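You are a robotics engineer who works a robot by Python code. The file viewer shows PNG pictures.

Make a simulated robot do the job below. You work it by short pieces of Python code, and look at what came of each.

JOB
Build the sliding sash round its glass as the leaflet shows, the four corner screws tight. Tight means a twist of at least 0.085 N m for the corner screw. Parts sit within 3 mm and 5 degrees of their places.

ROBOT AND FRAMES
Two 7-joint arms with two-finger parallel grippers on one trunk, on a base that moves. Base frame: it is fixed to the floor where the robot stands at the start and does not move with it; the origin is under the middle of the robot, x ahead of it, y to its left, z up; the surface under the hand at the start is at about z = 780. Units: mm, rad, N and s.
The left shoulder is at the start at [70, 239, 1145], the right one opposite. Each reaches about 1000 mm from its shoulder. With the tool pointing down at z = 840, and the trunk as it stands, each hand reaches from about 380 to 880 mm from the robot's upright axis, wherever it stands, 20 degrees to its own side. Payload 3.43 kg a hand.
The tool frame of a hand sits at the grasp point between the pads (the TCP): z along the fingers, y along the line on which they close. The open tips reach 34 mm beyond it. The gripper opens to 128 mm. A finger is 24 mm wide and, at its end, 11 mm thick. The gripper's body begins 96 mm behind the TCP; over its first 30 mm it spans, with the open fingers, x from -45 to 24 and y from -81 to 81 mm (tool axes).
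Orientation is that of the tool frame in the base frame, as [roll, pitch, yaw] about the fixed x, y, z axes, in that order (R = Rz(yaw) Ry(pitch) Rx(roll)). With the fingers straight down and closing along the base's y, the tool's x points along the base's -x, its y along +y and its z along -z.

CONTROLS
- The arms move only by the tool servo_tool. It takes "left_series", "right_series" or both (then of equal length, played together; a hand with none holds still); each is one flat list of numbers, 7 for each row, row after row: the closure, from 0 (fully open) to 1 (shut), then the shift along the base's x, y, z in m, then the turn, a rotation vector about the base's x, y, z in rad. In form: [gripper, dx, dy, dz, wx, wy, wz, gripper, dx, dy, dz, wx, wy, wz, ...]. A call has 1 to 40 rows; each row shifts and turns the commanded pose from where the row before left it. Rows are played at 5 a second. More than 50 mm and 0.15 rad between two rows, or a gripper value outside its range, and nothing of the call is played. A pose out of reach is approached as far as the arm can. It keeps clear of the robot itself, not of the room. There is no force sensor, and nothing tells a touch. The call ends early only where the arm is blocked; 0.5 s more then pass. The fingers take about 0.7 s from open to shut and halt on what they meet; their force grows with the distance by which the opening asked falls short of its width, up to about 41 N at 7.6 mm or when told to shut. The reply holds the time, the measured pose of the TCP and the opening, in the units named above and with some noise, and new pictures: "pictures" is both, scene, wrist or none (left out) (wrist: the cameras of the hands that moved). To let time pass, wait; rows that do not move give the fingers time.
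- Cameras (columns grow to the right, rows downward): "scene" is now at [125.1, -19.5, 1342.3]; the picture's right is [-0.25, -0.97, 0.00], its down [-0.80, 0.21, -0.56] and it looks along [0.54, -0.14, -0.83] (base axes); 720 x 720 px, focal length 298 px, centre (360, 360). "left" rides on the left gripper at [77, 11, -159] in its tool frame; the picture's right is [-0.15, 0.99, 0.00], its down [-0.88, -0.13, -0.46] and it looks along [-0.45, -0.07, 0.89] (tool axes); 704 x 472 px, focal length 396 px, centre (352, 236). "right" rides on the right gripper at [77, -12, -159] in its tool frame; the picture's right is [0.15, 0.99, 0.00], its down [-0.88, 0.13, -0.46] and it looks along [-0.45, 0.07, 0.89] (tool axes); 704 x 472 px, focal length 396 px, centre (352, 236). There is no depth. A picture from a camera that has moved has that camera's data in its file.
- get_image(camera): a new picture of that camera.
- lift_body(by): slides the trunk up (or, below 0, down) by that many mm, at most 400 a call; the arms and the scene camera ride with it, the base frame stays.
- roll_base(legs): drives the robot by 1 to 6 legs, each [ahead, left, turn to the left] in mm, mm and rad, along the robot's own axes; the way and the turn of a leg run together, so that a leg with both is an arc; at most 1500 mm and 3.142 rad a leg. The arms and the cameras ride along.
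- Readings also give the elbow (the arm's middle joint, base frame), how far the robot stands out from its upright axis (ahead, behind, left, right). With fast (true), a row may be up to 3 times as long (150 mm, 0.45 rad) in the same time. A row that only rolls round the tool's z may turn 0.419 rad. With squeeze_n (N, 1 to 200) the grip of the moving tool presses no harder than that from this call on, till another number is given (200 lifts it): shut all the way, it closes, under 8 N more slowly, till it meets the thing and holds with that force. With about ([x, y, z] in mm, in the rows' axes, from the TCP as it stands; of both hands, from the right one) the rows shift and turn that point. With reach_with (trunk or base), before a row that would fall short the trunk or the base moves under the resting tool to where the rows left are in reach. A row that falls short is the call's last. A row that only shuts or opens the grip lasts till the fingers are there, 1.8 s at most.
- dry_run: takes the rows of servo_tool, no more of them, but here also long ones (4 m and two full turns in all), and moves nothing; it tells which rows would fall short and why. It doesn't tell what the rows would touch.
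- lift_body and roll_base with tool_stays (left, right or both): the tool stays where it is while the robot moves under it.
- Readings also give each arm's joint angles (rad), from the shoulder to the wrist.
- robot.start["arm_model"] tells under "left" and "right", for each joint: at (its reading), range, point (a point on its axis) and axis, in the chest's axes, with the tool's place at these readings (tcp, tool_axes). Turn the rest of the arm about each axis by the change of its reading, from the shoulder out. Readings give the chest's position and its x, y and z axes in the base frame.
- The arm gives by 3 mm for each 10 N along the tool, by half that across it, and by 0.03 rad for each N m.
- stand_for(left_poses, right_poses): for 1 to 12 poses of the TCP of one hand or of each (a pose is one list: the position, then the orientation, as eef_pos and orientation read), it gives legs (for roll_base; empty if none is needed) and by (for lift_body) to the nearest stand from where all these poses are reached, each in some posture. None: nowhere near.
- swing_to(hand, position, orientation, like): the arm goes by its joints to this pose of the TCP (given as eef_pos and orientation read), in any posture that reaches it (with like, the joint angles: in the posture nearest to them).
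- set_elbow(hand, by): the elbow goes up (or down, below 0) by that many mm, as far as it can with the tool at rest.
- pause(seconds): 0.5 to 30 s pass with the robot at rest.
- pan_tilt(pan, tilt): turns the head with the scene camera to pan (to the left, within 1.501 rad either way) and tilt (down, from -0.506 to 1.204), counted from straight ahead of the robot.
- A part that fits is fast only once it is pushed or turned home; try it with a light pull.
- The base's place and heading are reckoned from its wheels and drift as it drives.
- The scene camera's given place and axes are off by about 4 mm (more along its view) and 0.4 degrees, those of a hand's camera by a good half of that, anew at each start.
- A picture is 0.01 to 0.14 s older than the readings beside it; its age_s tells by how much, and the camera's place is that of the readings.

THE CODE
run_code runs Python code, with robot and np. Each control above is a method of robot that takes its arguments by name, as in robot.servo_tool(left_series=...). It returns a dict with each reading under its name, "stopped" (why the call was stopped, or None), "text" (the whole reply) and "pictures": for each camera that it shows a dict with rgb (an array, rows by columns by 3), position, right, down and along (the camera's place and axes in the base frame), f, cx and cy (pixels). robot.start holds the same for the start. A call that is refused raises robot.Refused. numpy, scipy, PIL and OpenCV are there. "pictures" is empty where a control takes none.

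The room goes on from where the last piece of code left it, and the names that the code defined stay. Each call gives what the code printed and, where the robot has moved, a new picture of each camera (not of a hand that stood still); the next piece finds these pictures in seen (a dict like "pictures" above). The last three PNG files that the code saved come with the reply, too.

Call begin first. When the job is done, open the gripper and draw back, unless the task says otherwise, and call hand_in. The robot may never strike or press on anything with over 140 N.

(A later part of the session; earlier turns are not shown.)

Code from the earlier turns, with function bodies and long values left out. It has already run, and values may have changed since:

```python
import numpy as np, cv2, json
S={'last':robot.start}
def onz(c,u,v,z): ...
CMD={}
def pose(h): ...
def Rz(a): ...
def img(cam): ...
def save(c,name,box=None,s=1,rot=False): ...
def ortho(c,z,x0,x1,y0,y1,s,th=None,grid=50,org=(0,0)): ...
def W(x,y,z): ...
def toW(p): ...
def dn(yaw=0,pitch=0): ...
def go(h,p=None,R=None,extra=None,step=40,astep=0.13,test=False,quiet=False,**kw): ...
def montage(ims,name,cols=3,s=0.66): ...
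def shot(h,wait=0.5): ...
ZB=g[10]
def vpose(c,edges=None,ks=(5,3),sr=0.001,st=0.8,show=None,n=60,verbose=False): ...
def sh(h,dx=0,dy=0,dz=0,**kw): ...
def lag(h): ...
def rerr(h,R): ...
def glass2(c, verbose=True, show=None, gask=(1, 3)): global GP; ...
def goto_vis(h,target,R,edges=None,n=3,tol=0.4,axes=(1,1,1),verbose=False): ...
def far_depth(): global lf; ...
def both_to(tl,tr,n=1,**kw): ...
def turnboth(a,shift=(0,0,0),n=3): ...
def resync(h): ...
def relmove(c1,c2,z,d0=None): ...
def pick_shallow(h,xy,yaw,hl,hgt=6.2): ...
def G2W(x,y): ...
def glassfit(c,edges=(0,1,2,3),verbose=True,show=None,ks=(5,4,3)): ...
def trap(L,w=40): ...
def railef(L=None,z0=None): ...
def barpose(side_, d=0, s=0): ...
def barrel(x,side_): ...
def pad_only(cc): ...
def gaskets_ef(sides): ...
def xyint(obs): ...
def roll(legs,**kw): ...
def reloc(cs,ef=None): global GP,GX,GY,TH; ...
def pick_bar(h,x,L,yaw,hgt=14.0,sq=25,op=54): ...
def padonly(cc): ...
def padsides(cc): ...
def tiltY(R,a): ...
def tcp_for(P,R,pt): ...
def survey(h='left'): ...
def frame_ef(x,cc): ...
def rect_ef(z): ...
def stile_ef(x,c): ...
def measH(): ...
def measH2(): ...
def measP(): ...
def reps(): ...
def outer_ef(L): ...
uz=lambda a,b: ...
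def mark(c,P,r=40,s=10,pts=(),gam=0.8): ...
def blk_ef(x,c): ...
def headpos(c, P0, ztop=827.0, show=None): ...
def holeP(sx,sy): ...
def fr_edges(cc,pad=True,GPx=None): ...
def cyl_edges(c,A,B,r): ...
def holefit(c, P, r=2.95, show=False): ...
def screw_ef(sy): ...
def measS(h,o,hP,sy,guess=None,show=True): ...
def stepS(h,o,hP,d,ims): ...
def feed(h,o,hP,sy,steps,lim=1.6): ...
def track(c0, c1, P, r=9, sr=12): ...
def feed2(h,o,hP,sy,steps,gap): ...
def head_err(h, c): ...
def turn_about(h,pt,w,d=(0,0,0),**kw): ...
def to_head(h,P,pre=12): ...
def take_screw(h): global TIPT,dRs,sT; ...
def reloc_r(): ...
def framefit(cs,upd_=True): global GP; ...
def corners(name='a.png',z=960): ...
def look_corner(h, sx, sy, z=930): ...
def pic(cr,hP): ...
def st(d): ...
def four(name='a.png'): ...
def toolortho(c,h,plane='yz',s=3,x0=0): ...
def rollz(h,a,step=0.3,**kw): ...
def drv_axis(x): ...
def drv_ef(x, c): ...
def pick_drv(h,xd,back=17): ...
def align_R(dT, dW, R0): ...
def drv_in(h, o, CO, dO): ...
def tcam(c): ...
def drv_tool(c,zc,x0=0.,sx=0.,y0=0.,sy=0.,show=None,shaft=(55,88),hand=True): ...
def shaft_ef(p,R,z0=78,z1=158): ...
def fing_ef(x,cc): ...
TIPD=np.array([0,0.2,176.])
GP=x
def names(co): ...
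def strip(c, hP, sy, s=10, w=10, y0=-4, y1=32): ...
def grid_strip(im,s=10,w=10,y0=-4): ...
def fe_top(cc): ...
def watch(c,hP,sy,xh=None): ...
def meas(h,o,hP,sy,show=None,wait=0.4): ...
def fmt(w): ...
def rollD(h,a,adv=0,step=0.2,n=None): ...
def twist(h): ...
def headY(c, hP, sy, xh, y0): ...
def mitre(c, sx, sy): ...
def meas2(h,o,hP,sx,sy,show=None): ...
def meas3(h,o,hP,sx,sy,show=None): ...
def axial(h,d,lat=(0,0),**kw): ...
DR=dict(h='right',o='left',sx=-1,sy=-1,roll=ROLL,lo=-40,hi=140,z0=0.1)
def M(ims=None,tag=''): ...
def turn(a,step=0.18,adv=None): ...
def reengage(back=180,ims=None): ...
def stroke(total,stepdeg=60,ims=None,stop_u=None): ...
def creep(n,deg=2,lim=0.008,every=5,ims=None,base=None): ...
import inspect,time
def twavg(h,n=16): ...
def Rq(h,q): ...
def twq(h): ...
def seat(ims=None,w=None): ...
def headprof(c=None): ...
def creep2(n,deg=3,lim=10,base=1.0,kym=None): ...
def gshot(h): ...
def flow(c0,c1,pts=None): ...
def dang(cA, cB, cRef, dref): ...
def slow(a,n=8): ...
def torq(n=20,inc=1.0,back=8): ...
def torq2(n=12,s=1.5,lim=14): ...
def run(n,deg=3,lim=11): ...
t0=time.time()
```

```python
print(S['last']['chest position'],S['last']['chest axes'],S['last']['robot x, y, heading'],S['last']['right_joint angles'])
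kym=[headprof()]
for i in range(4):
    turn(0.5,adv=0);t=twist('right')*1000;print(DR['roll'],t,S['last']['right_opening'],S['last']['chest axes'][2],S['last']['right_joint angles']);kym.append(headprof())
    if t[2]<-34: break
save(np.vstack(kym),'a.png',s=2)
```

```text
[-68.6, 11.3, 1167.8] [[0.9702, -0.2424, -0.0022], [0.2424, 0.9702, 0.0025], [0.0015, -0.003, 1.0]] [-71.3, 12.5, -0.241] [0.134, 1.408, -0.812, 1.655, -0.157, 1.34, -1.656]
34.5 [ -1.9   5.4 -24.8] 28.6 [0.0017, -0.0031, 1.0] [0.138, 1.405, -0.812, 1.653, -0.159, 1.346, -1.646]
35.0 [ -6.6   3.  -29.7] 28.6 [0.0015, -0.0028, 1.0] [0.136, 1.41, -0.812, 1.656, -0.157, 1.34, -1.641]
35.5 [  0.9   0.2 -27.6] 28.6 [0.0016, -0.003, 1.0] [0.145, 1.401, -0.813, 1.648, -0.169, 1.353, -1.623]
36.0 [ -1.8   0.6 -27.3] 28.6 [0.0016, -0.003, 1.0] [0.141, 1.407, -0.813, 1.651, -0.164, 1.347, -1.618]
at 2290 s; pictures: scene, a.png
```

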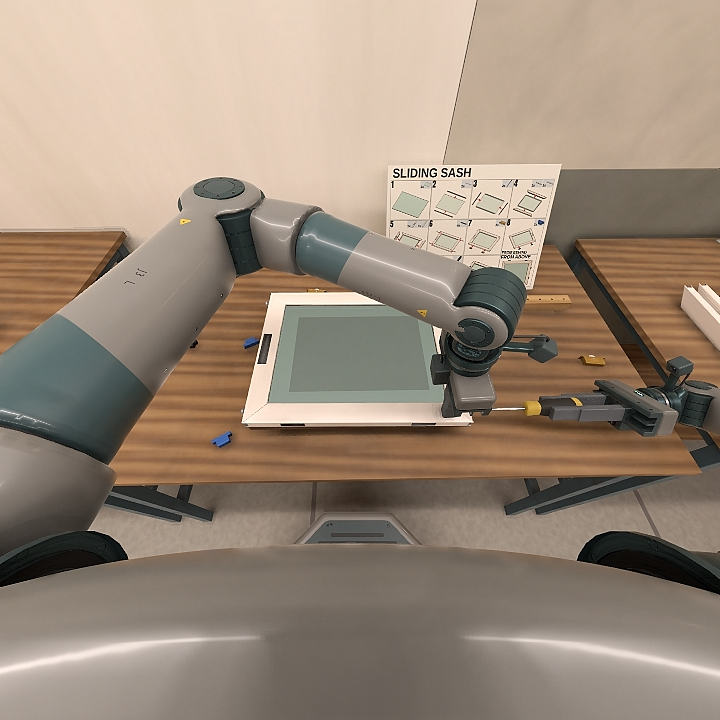

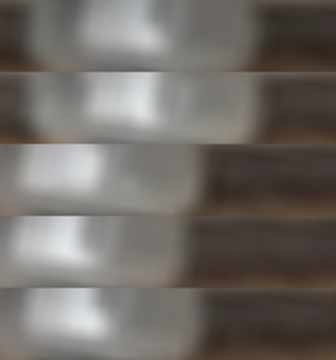

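```python
h='right'
for i in range(5):
    turn(-2,adv=0);print(DR['roll'],twist(h)*1000,S['last']['right_opening'])
for i in range(2):
    turn(1,adv=0);print(DR['roll'],twist(h)*1000,S['last']['right_opening'])
axial(h,-10,step=3);ims=[];w=M(ims)
axial(h,-20,step=10)
turn(-DR['roll'],adv=0,step=0.3)
c=vpose(shot('left'),fe_top,verbose=2);P=G2W(-150,-195)
im=ortho(c,ZB+18,P[0]-30,P[0]+30,P[1]-35,P[1]+25,12,grid=10);cr=shot('right')
save(np.hstack([im,mark(cr,W(*holeP(-1,-1)),r=36,s=10)]),'a.png')
print(lag('left'),lag('right'),twist('left'),twist('right'))
```

```text
34.0 [  2.5   7.  -15.9] 28.7
32.0 [-1.8  1.8 -7.6] 28.6
30.0 [-1.6  2.7 -8.7] 28.6
28.0 [ -5.8   5.8 -10.7] 28.6
26.0 [-8.9  5.6 -9. ] 28.6
27.0 [ -5.7   5.1 -17.4] 28.6
28.0 [-7.4  3.4 -9.9] 28.6
 28.0 xb -3.78 tip 10.31 xh -0.48 hx -4.09 hz -0.74 u2 0.51 f2 3.99 mit -0.07 ly 2.60 depth -6.32 [ -0.7  -1.7 -10.5]
vis tcp [ 280.92 -175.66  894.59] cmd [ 284.6 -176.2  889.5] d [-2.26 -0.23  0.59] [-0.1  0.7 -4.7] [(0, 38, -0.05), (3, 3, -0.14), (8, 41, 0.02)]
[-1.4  0.7  4.5] [ 0.5 -1.7 -0.1] [ 0.0004 -0.002   0.0014] [-0.0079  0.0033 -0.0099]
at 2304 s; pictures: scene, right, a.png
```

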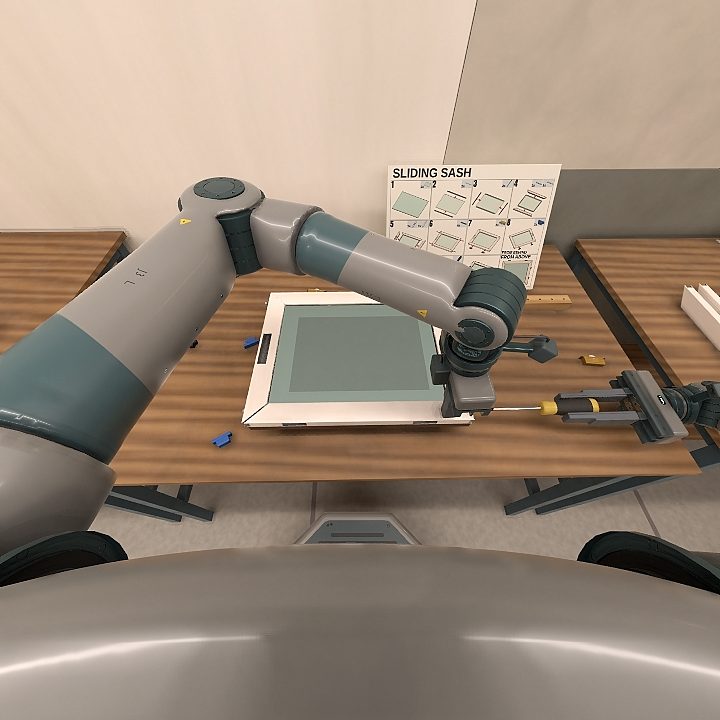

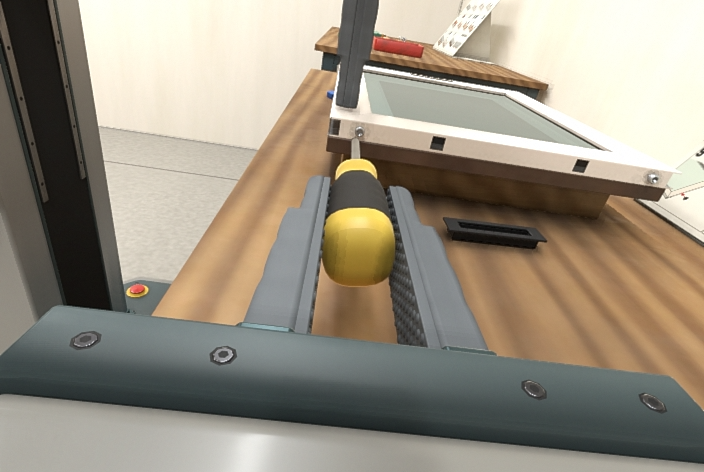

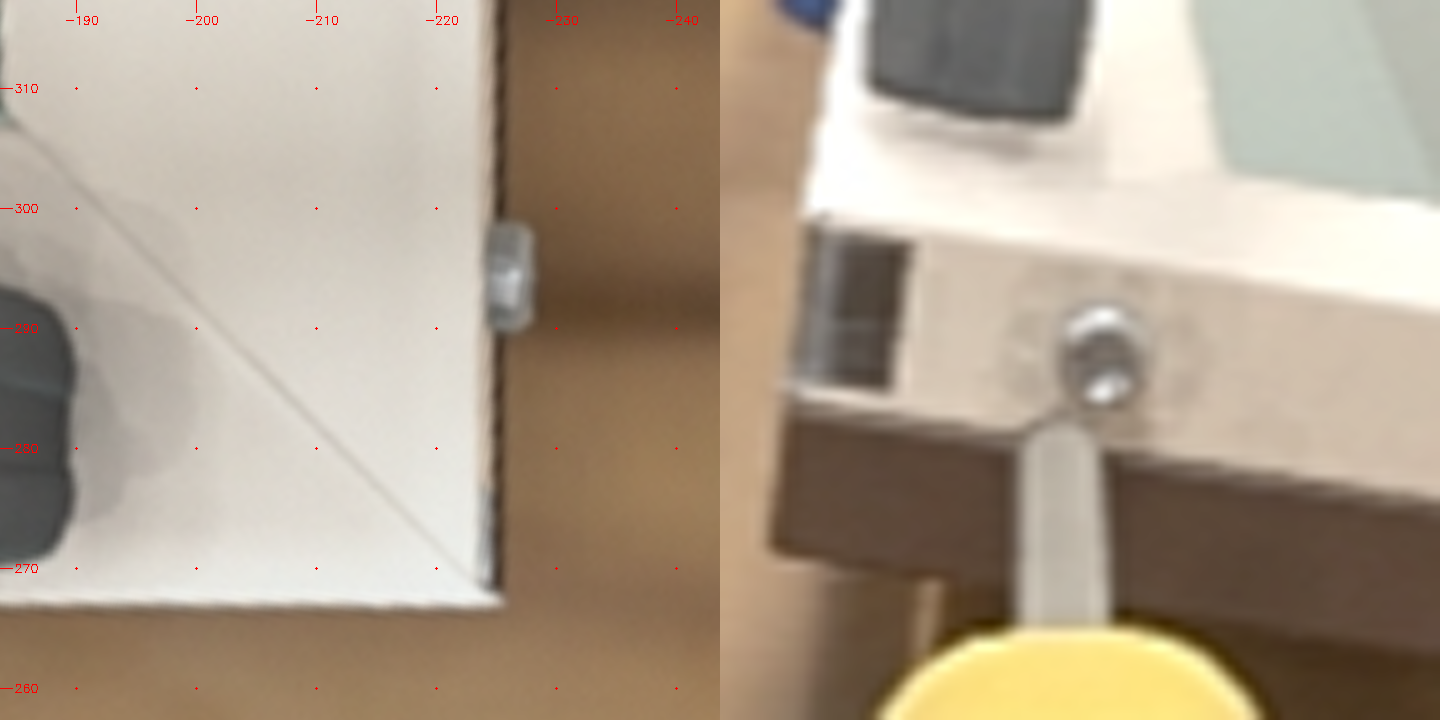

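```python
sh('left',0,0,70,quiet=True)
sh('right',0,-10,90,quiet=True)
s=img('scene')
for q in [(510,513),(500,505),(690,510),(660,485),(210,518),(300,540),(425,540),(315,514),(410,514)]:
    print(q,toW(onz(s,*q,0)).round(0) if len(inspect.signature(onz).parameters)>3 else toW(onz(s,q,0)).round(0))
save(s,'a.png',box=(260,440,720,600),s=3)
```

```text
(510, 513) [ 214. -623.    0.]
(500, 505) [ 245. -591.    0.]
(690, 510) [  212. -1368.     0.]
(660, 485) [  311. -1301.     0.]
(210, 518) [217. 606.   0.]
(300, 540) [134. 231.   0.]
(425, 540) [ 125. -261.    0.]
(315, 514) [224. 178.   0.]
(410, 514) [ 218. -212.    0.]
at 2310 s; pictures: scene, right, left, a.png
```

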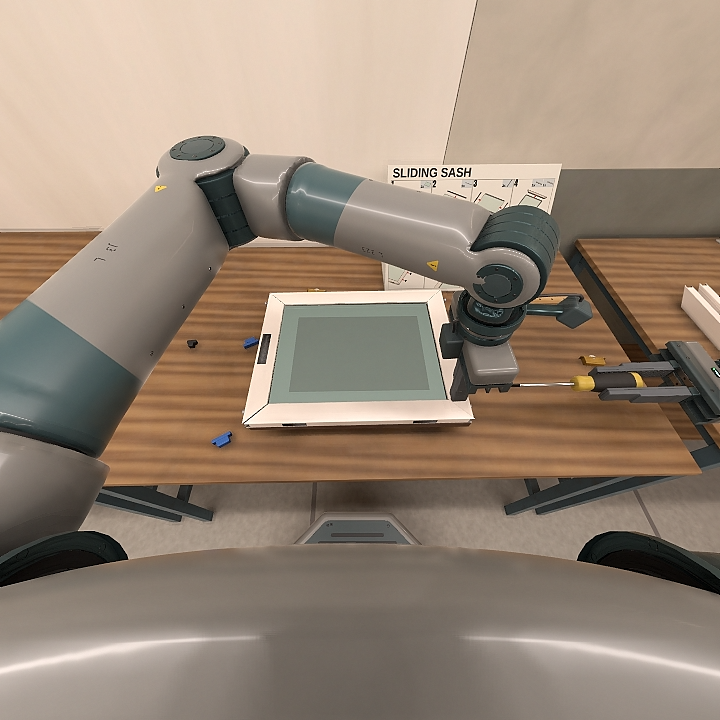

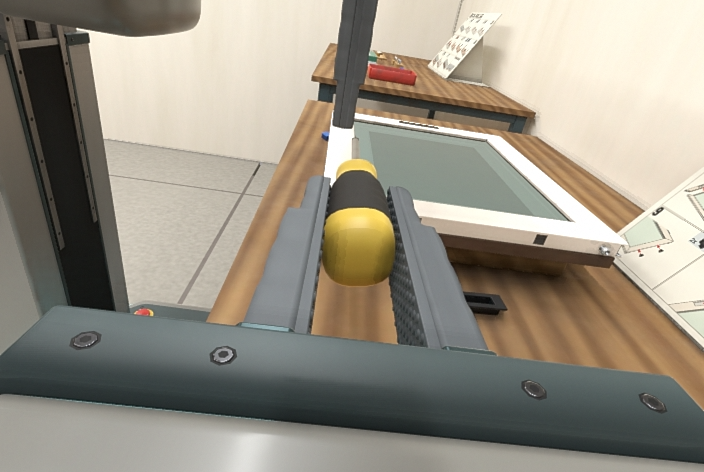

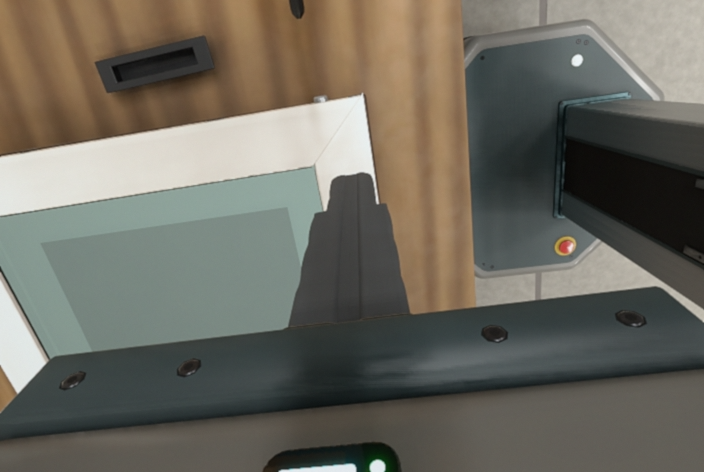

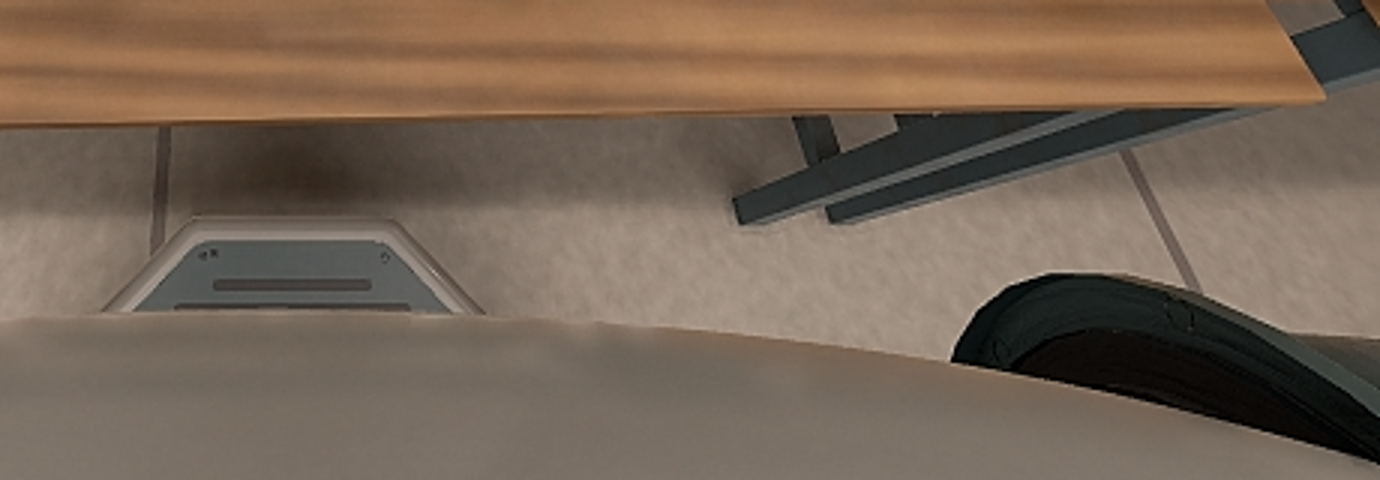

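```python
r=roll([[40,-120,0]],tool_stays='both')
print(toW(pose('left')[0]),toW(pose('right')[0]))
def reloc_l():
    cs=[]
    for (x_,y_,yw) in [(440,-50,np.pi/2),(440,20,0.3),(440,0,np.pi)]:
        go('left',W(x_,y_,1000),dn(yw),extra=0,quiet=True);cs.append(shot('left'))
    reloc(cs);return cs
sh('left',0,0,35,quiet=True)
cs=reloc_l();cv=framefit(cs);montage(cs,'a.png',cols=3,s=0.66)
```

```text
base [ -30.4 -121.8    0. ] -0.244
[ 284.4297 -175.0414  959.    ] [ 292.232 -437.996  947.6  ]
fit [438.2978 -17.6787  -0.0006] +- [0.062 0.069 0.001] res 0.37 [(0, 1, 33), (1, 0, 35), (1, 1, 20), (1, 2, 40), (1, 3, 7), (2, 0, 31), (2, 1, 13), (2, 2, 37), (2, 3, 19)]
jig 438.3080407155224 -17.422459598298595 -0.22689760761575575
frame [441.3728 -12.2995  -0.0002] rel jig [ 3.0647  5.123  -0.0002]
at 2329 s; pictures: scene, left, a.png
```

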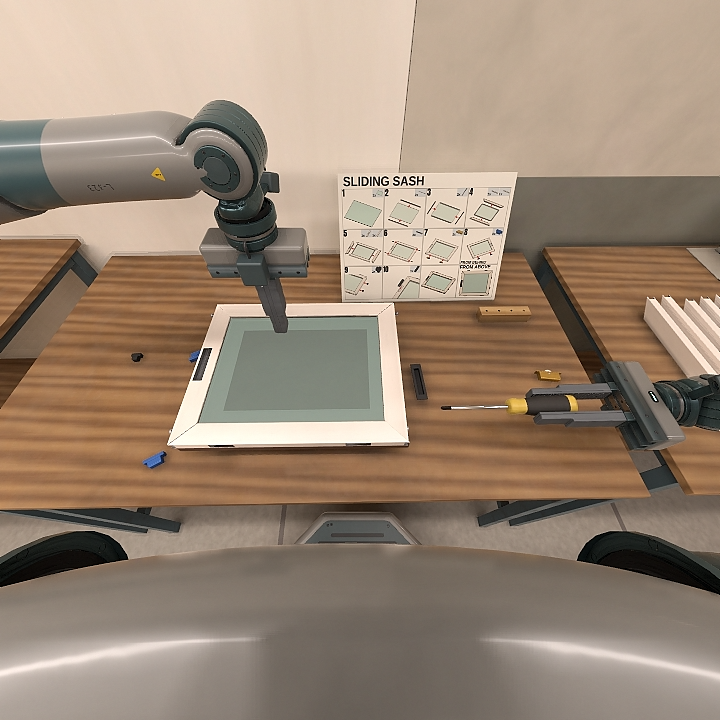

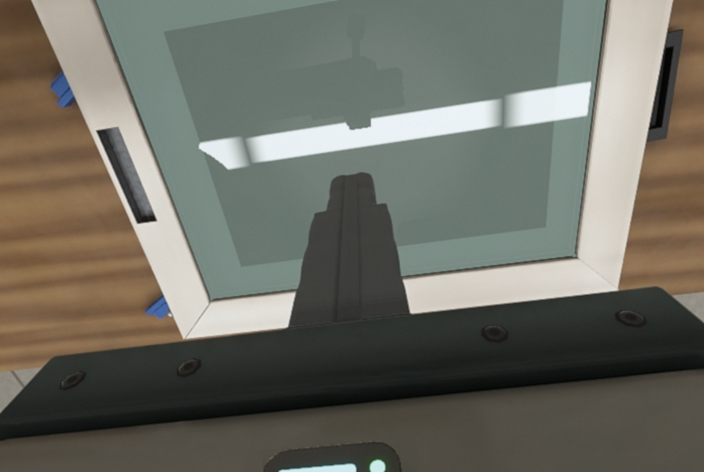

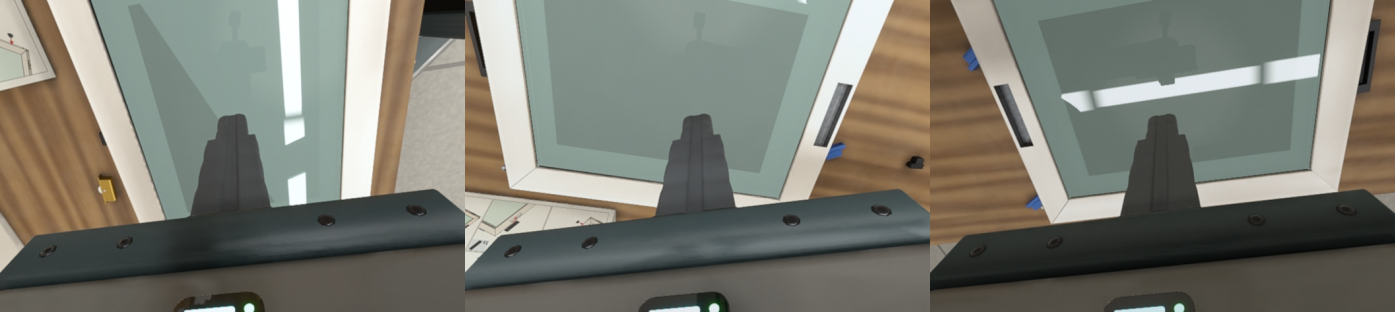

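```python
x=drv_tool(shot('right'),71.5)
def drvR(sy,tilt,yaw,roll): return dn(sy*np.pi/2+GP[2]+yaw,tilt-np.pi/2)@Rz(np.radians(roll))
RW=dn(np.pi/2+GP[2],-0.1)
go('left',W(*G2W(153,-166),935),RW,extra=0)
hP=holeP(1,-1);R=drvR(-1,0.065,-0.03,0);print(toW(R[:,2]))
go('right',tcp_for(hP+[0,-35,50],R,TIPD),R,extra=0)
for ro in (-44,46,95): print(ro,go('right',tcp_for(hP+[0,-4,0],drvR(-1,0.065,-0.03,ro),TIPD),drvR(-1,0.065,-0.03,ro),extra=0,test=True))
```

```text
y at handle 0.08, at tip 0.28, slope 0.0012 [ 2.98 15.88]
left W [ 594.7 -180.3  934.9] err [ 0.4 -2.  -0.1] [ 0.005 -0.003 -0.004] q [ 1.53  0.2  -1.5   1.48 -1.6   1.53 -0.28] t 2336.9
[ 0.0301  0.9974 -0.065 ]
right W [ 575.6 -432.3  911.1] err [-1.2  0.5  1.2] [-0.004 -0.003 -0.002] q [ 0.71  0.9  -0.76  1.27 -0.55  1.38 -1.64] t 2339.2
ok extra 0
-44 True
ok extra 0
46 True
ok extra 0
95 True
at 2339 s; pictures: scene, right, left
```

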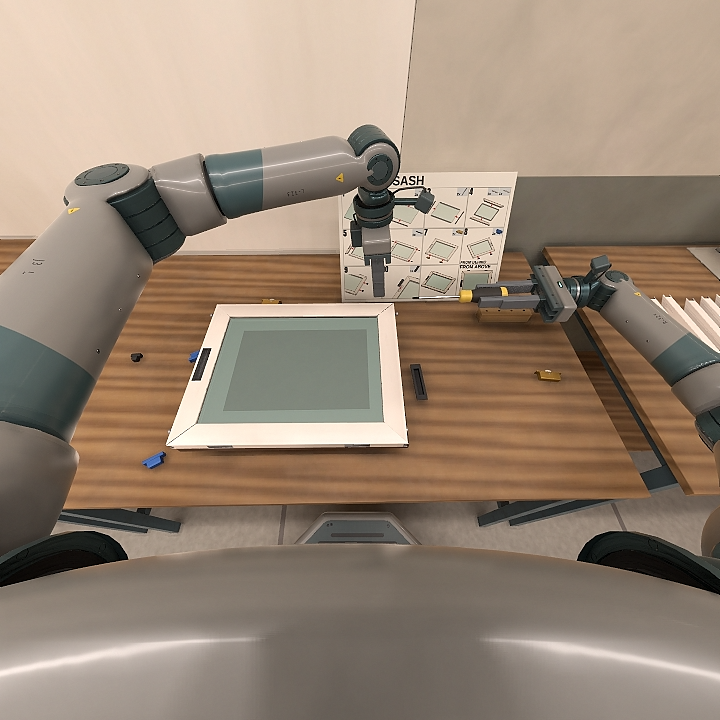

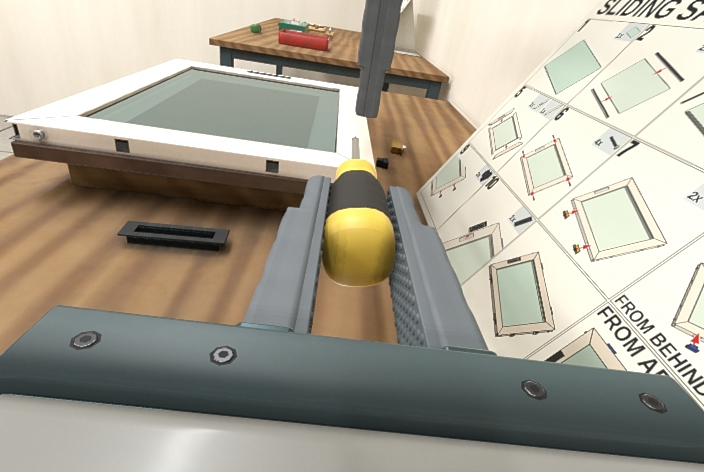

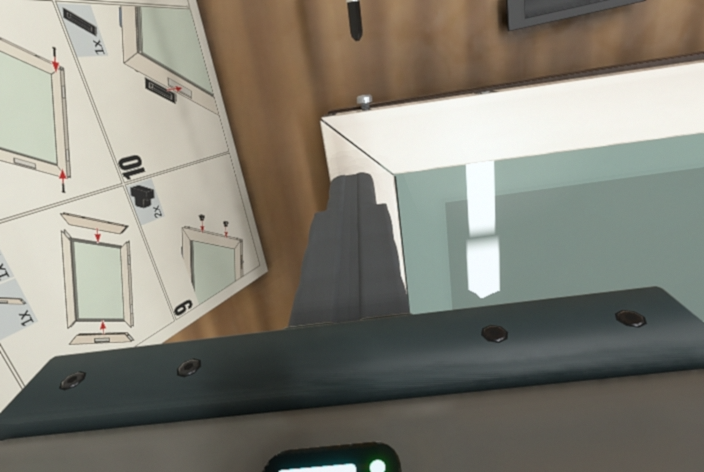

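```python
def press(o,pre=4.0,first=False):
    if not first: sh(o,0,0,9,quiet=True,step=9)
    off=toW(pose(o)[0]-CMD[o][0]);zs=[]
    zc=ZB+18+34.7+1.2
    sh(o,0,0,zc+2-off[2]-CMD[o][0][2],quiet=True,step=15);zs.append(pose(o)[0][2])
    sh(o,0,0,-2-pre,quiet=True,step=3);zs.append(pose(o)[0][2])
    print('press off',off.round(1),'z',zs,'lag',lag(o))
DR=dict(h='right',o='left',sx=1,sy=-1,roll=0,lo=-40,hi=50,z0=0.1,tilt=0.065,yaw=-0.03)
go('left',W(*G2W(153,-166),905),RW,extra=0,quiet=True)
c=vpose(shot('left'),fe_top,verbose=2)
e=toW(c['tcp'][0])-np.r_[G2W(153,-166),905];sh('left',-e[0],-e[1],0,quiet=True)
press('left',first=True)
go('right',tcp_for(hP+[0,-25,15],R,TIPD),R,extra=0,quiet=True,step=15)
go('right',tcp_for(hP+[-0.66,-22,1.4],R,TIPD),R,extra=0,step=6)
ims=[];w=M(ims);montage(ims,'a.png',cols=1,s=1)
```

```text
vis tcp [ 594.81 -181.1   904.67] cmd [ 594.3 -178.3  905. ] d [ 1.27 -0.49  0.17] [-0.1 -1.   5. ] [(0, 31, -0.35), (1, 3, -0.06), (8, 38, 0.02)]
press off [ 0.1 -1.5 -0.1] z [np.float64(895.9), np.float64(894.0)] lag [-0.1 -1.4  4.5]
right W [ 575.1 -420.4  859.9] err [-1.1 -0.6 -1.4] [-0.002 -0.003  0.003] q [ 0.67  0.84 -0.77  1.19 -0.57  1.39 -1.72] t 2348.6
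 0 xb -0.92 tip 22.79 xh -1.99 hx -2.66 hz 0.62 u2 5.16 f2 9.82 mit 1.04 ly 0.80 depth -12.97 [ 1.6 -2.7 -3.7]
at 2349 s; pictures: scene, right, left, a.png
```

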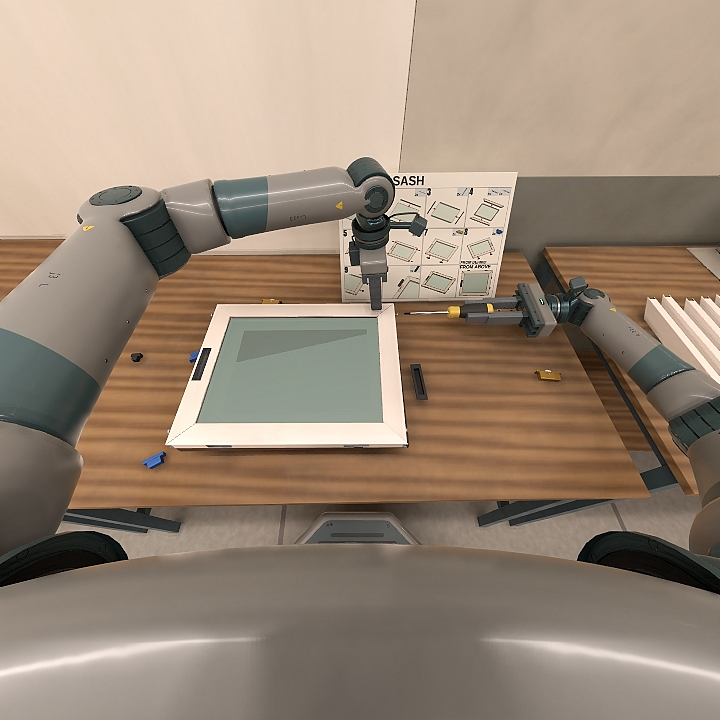

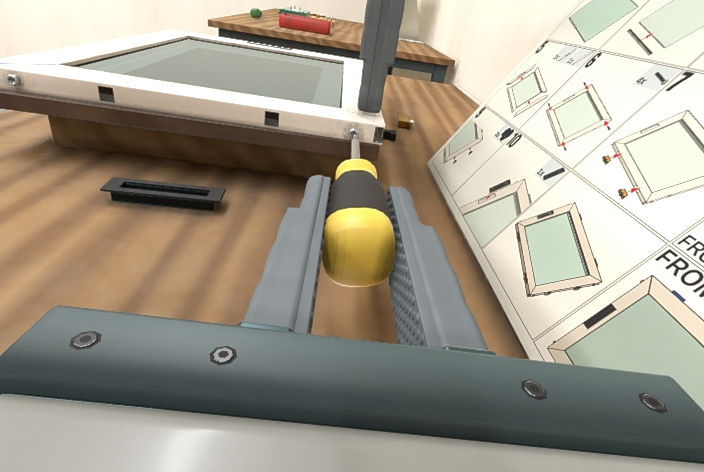

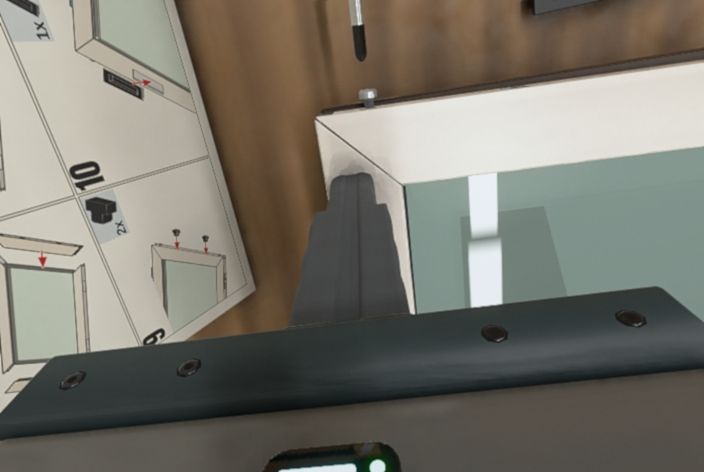

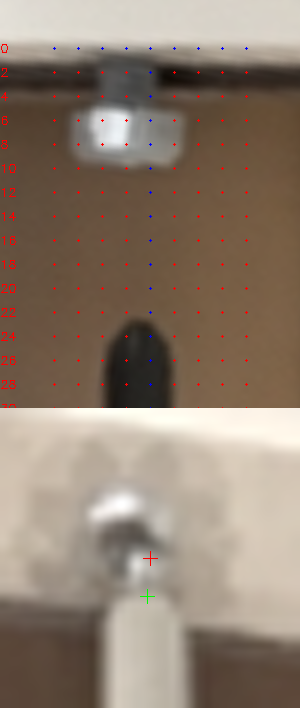

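```python
turn(-40,adv=0,step=0.3);ims=[];w=M(ims)
axial('right',-w['depth']-5,lat=(0.8*(w['xh']-w['xb']),0),step=4);w=M(ims)
axial('right',-w['depth']-1.5,lat=(0.8*(w['xh']-w['xb']),0.7*(0.4-w['hz'])),step=2);w=M(ims)
montage(ims,'a.png',cols=3,s=1.3)
```

```text
-40 xb -2.36 tip 23.54 xh -1.98 hx 1.46 hz 1.02 u2 5.39 f2 10.01 mit 0.90 ly -0.00 depth -13.53 [-2.6  1.9  0.7]
 -40 xb -1.50 tip 14.75 xh -2.02 hx 0.73 hz 0.65 u2 5.26 f2 9.87 mit 0.90 ly 1.10 depth -4.88 [-1.4  1.4  2.7]
 -40 xb -1.75 tip 11.81 xh -1.98 hx 0.53 hz 0.19 u2 5.33 f2 9.87 mit 0.99 ly 1.90 depth -1.94 [-1.4  1.4  2.7]
at 2359 s; pictures: scene, right, a.png
```

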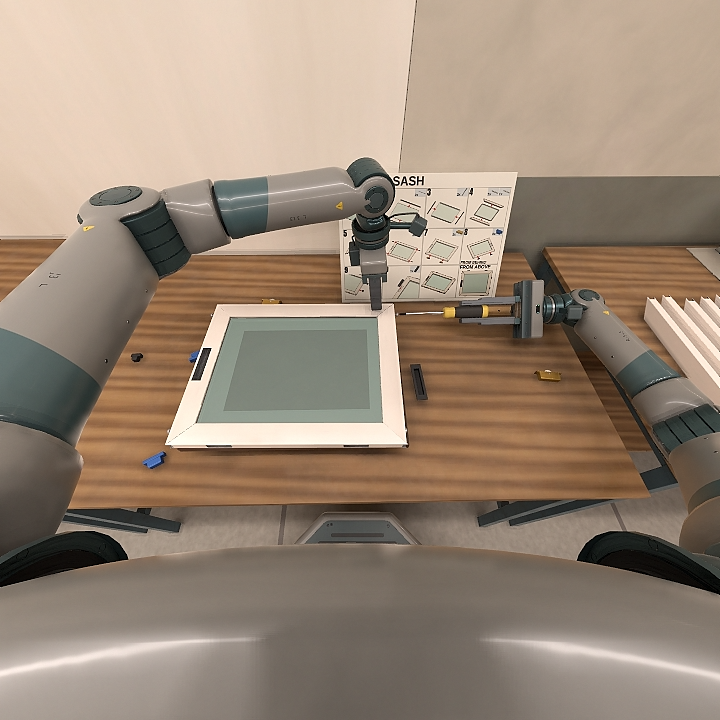

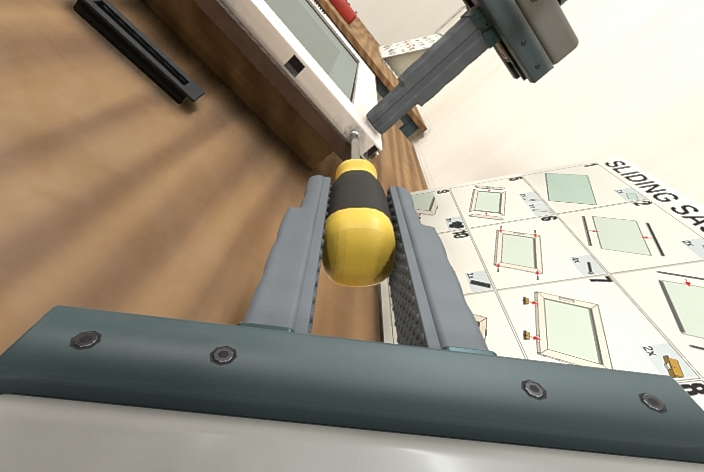

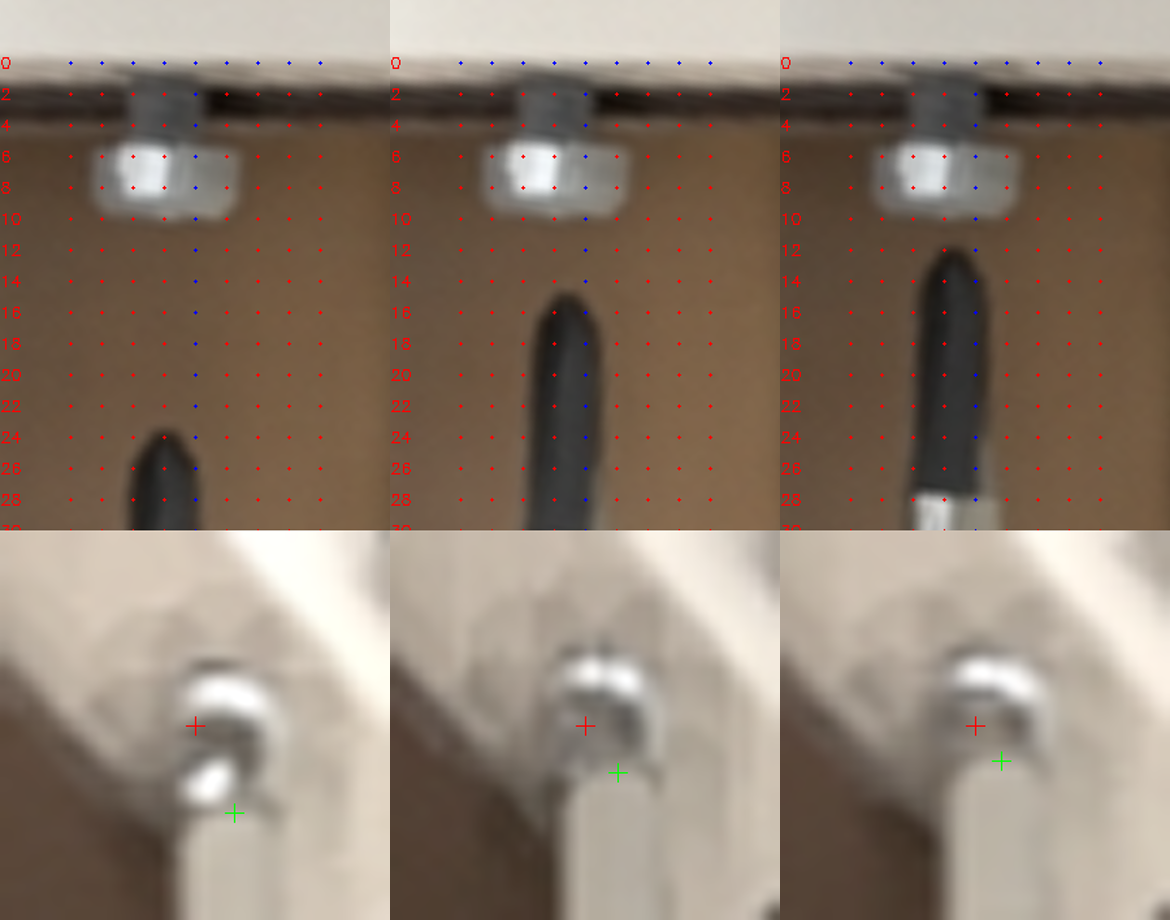

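```python
ims=[]
axial('right',2.5,lat=(0,0.5),step=2);w=M(ims)
axial('right',2.0,step=2);w=M(ims)
axial('right',2.5,step=2);w=M(ims)
for i in range(9):
    if w['depth']>3.1: break
    turn(10,adv=0);w=M(ims)
montage(ims[:10],'a.png',cols=5,s=1)
```

```text
-40 xb -2.10 tip 9.24 xh -1.96 hx 0.08 hz 0.81 u2 5.84 f2 10.38 mit 0.44 ly -0.20 depth 1.14 [-0.6  2.   2.7]
 -40 xb -2.23 tip 8.13 xh -1.94 hx 0.27 hz -0.47 u2 5.90 f2 10.41 mit 0.42 ly 1.20 depth 2.28 [ 1.6 -1.   4. ]
 -40 xb -2.30 tip 7.43 xh -2.00 hx 0.05 hz -0.68 u2 5.48 f2 9.95 mit 0.78 ly 3.90 depth 2.52 [ 1.6 -1.   4. ]
 -30 xb -1.60 tip 6.01 xh -1.57 hx 0.21 hz -0.92 u2 2.96 f2 8.55 mit 2.42 ly 3.60 depth 2.54 [ 2.2  0.1 -1.6]
 -20 xb -1.36 tip 7.08 xh -1.47 hx -0.23 hz -0.76 u2 4.26 f2 9.60 mit 1.34 ly 3.70 depth 2.52 [ 4.5 -2.1 -3.6]
 -10 xb -1.36 tip 6.89 xh -1.53 hx 1.27 hz -1.12 u2 4.08 f2 9.31 mit 1.51 ly 2.10 depth 2.42 [ 0.3 -4.6 -4.3]
 0 xb -1.46 tip 7.05 xh -1.55 hx -3.64 hz -0.57 u2 4.41 f2 9.52 mit 1.46 ly 2.00 depth 2.47 [ 0.6 -3.7 -2.6]
 10 xb -1.65 tip 6.50 xh -1.42 hx 1.49 hz -0.61 u2 3.83 f2 9.03 mit 1.81 ly 2.00 depth 2.53 [ 4.  -7.5  2.1]
 20 xb -1.86 tip 6.13 xh -1.52 hx 1.27 hz -0.36 u2 4.44 f2 9.56 mit 1.31 ly 1.20 depth 3.43 [ 1.6 -4.1 -1.8]
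at 2377 s; pictures: scene, right, a.png
```

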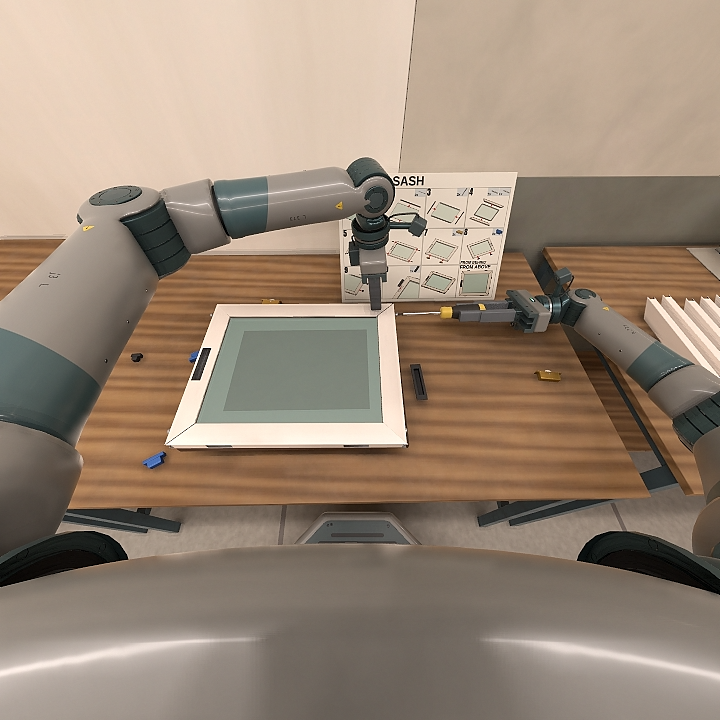

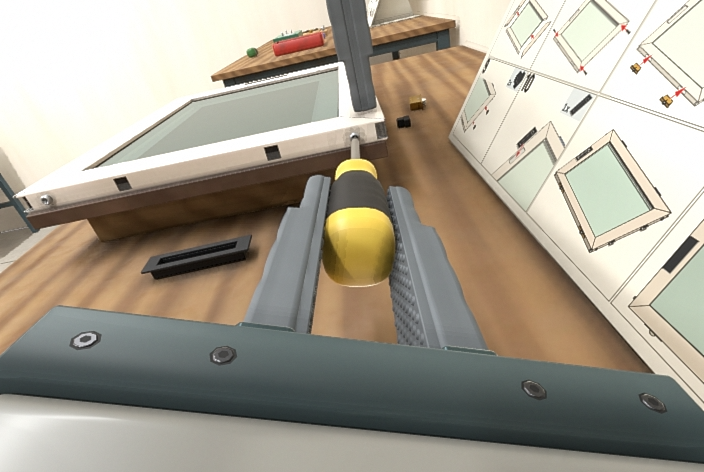

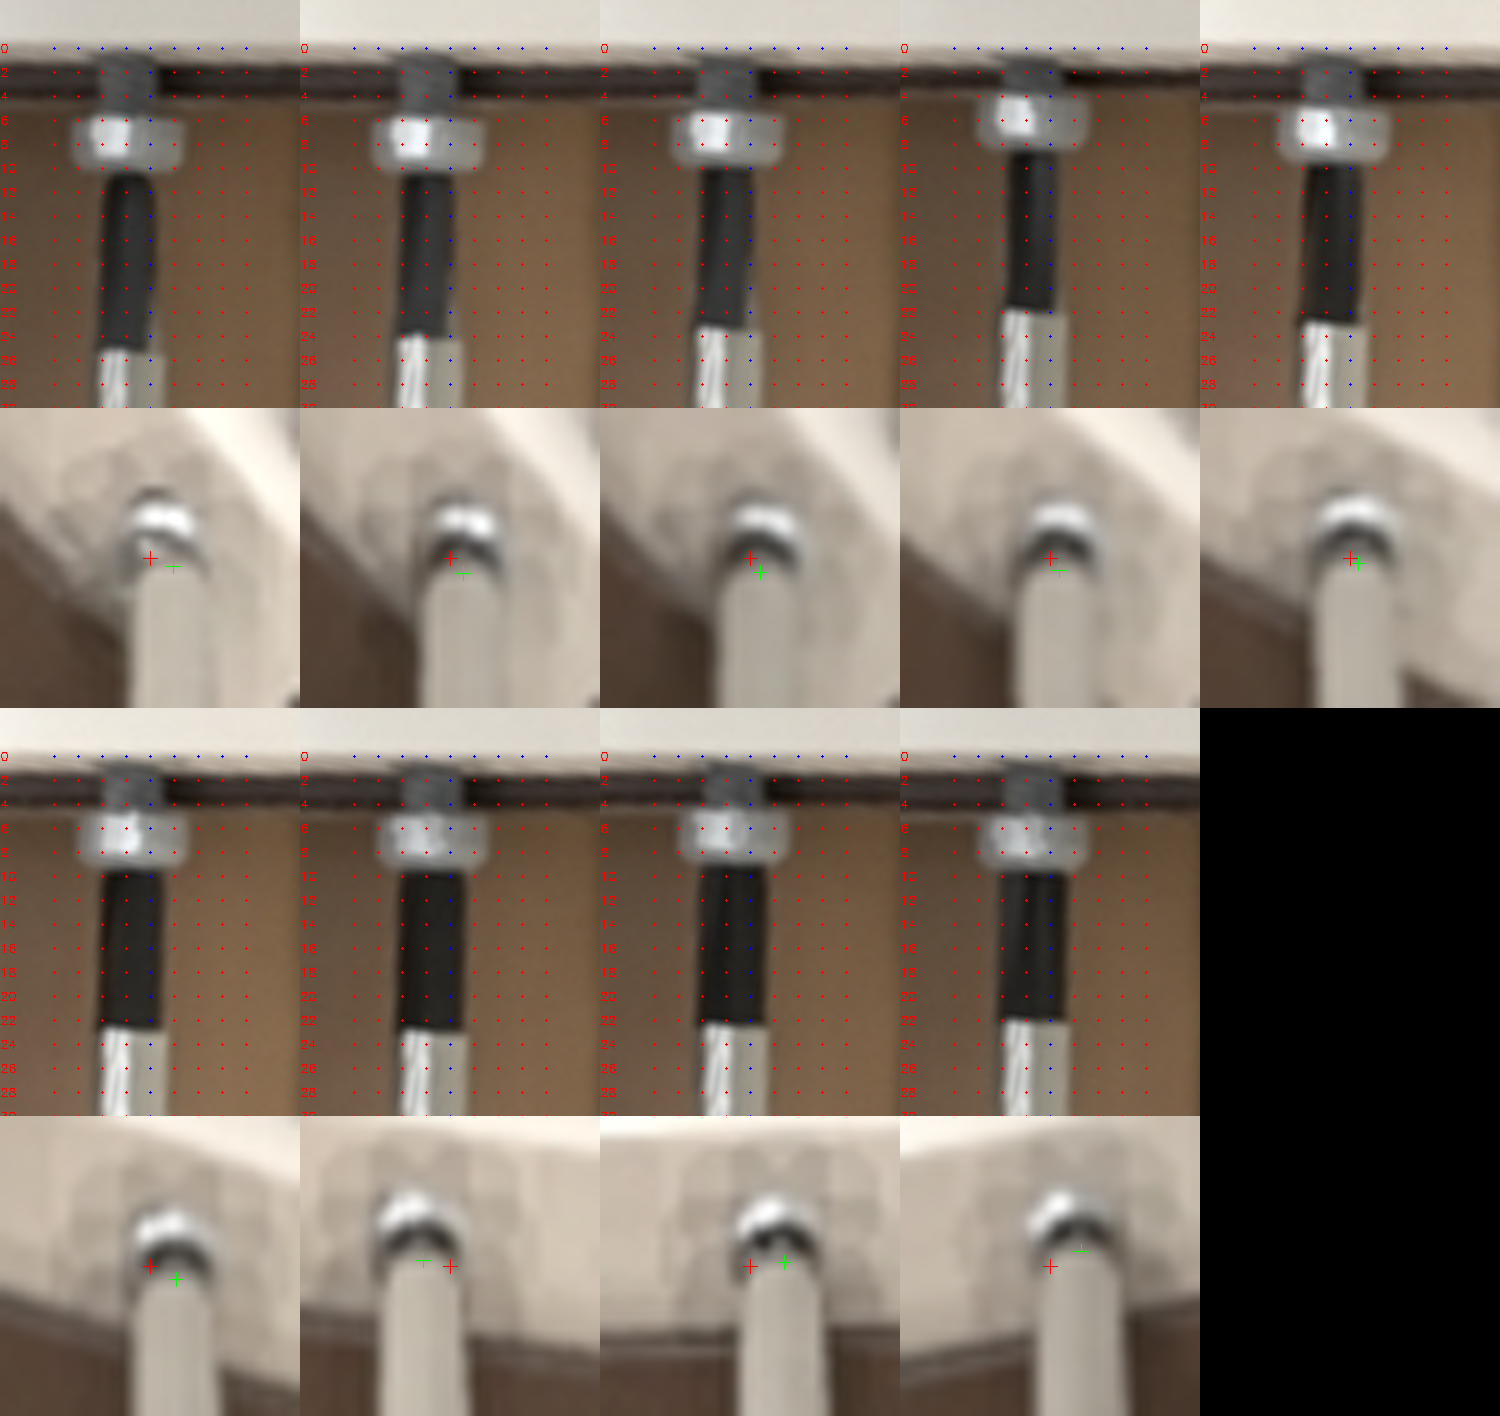

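```python
DR.update(lo=-50,hi=40,z0=-0.4,tot=0)
def cyc(back=90,ims=None):
    w=reengage(back=back)
    k=0
    while w['depth']<3.0 and k<3:
        if w['depth']<2.0: axial(DR['h'],1.0)
        else: turn(6,adv=0)
        w=M(tag=' fix');k+=1
    assert w['depth']>=3.0
    return w
t0=time.time();ims=[]
w=stroke(20,ims=ims);DR['tot']+=20
for i in range(4):
    w=cyc();a=DR['hi']-DR['roll'];w=stroke(a,stepdeg=90,ims=ims);DR['tot']+=a
    assert w['depth']>3.0
print(time.time()-t0,DR['tot']);montage(ims,'a.png',cols=5,s=1)
```

```text
turn 40 xb -1.89 tip 5.97 xh -1.40 hx 0.68 hz -0.73 u2 4.40 f2 9.46 mit 1.29 ly 1.20 depth 3.49 [ 2.  -6.8 -2.6]
 out -50 xb -1.90 tip 13.30 xh -1.49 hx 0.45 hz 1.12 u2 4.66 f2 9.72 mit 1.20 ly -0.10 depth -3.58 [ 1.   0.3 -5.4]
 mid -50 xb -2.01 tip 10.86 xh -1.39 hx 0.24 hz -0.37 u2 4.51 f2 9.60 mit 1.26 ly 0.60 depth -1.26 [ 1.   0.3 -5.4]
 in  -50 xb -2.21 tip 2.54 xh -1.62 hx 2.77 hz -1.19 u2 0.86 f2 6.03 mit 0.70 ly 2.00 depth 3.49 [-0.3  1.  -5.5]
turn 40 xb -2.08 tip 5.25 xh -1.55 hx 1.04 hz -0.38 u2 3.70 f2 8.78 mit 1.75 ly 2.10 depth 3.53 [ 5.7 -2.2 -3.1]
 out -50 xb -1.59 tip 9.31 xh -1.83 hx 3.52 hz -0.88 u2 1.22 f2 6.19 mit 0.77 ly 1.30 depth -3.12 [-2.2 -1.  -2.3]
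 mid -50 xb -1.78 tip 7.09 xh -1.93 hx 4.34 hz 0.01 u2 1.10 f2 6.22 mit 0.49 ly 1.80 depth -0.87 [-3.9 -1.3  2.8]
 in  -50 xb -2.17 tip 1.83 xh -1.59 hx 0.80 hz -0.68 u2 0.27 f2 5.37 mit 0.40 ly 2.10 depth 3.54 [ 0.1 -1.4  1.8]
turn 40 xb -2.14 tip 1.33 xh -1.64 hx 0.41 hz -1.87 u2 -0.07 f2 4.76 mit 0.35 ly 2.10 depth 3.43 [ 1.2 -3.8 -0.2]
 out -50 xb -1.61 tip 7.97 xh -1.74 hx 1.71 hz -0.24 u2 0.41 f2 5.28 mit 0.37 ly 1.10 depth -2.69 [-2.5 -2.4 -0.2]
 mid -50 xb -1.99 tip 5.93 xh -1.89 hx 2.08 hz -0.80 u2 -0.59 f2 4.35 mit 0.11 ly 2.50 depth -1.58 [-0.9 -1.3  2.8]
 in  -50 xb -2.26 tip 1.78 xh -1.70 hx 1.01 hz -0.62 u2 0.40 f2 5.36 mit -0.03 ly 4.00 depth 3.58 [0.4 0.  0.6]
turn 40 xb -2.20 tip 1.40 xh -1.71 hx 0.54 hz -1.67 u2 0.03 f2 4.94 mit 0.35 ly 4.10 depth 3.54 [ 0.  -6.9 -1.6]
 out -50 xb -2.13 tip 8.60 xh -1.80 hx 0.77 hz 0.53 u2 0.27 f2 5.12 mit 0.12 ly 1.40 depth -3.48 [-1.6 -0.2 -2.3]
 mid -50 xb -1.60 tip 5.94 xh -1.76 hx 1.49 hz -0.17 u2 0.13 f2 5.07 mit 0.14 ly 1.40 depth -0.87 [-1.6 -0.2 -2.3]
 in  -50 xb -2.28 tip 1.29 xh -1.74 hx 1.00 hz -0.43 u2 -0.06 f2 4.88 mit 0.19 ly 3.80 depth 3.59 [-1.7  2.2 -0.5]
turn 40 xb -2.22 tip 0.88 xh -1.73 hx 0.50 hz -1.86 u2 -0.53 f2 4.44 mit 0.16 ly 3.80 depth 3.56 [ 4.7 -2.1 -4.1]
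165.95332384109497 380
at 2423 s; pictures: scene, right, a.png
```

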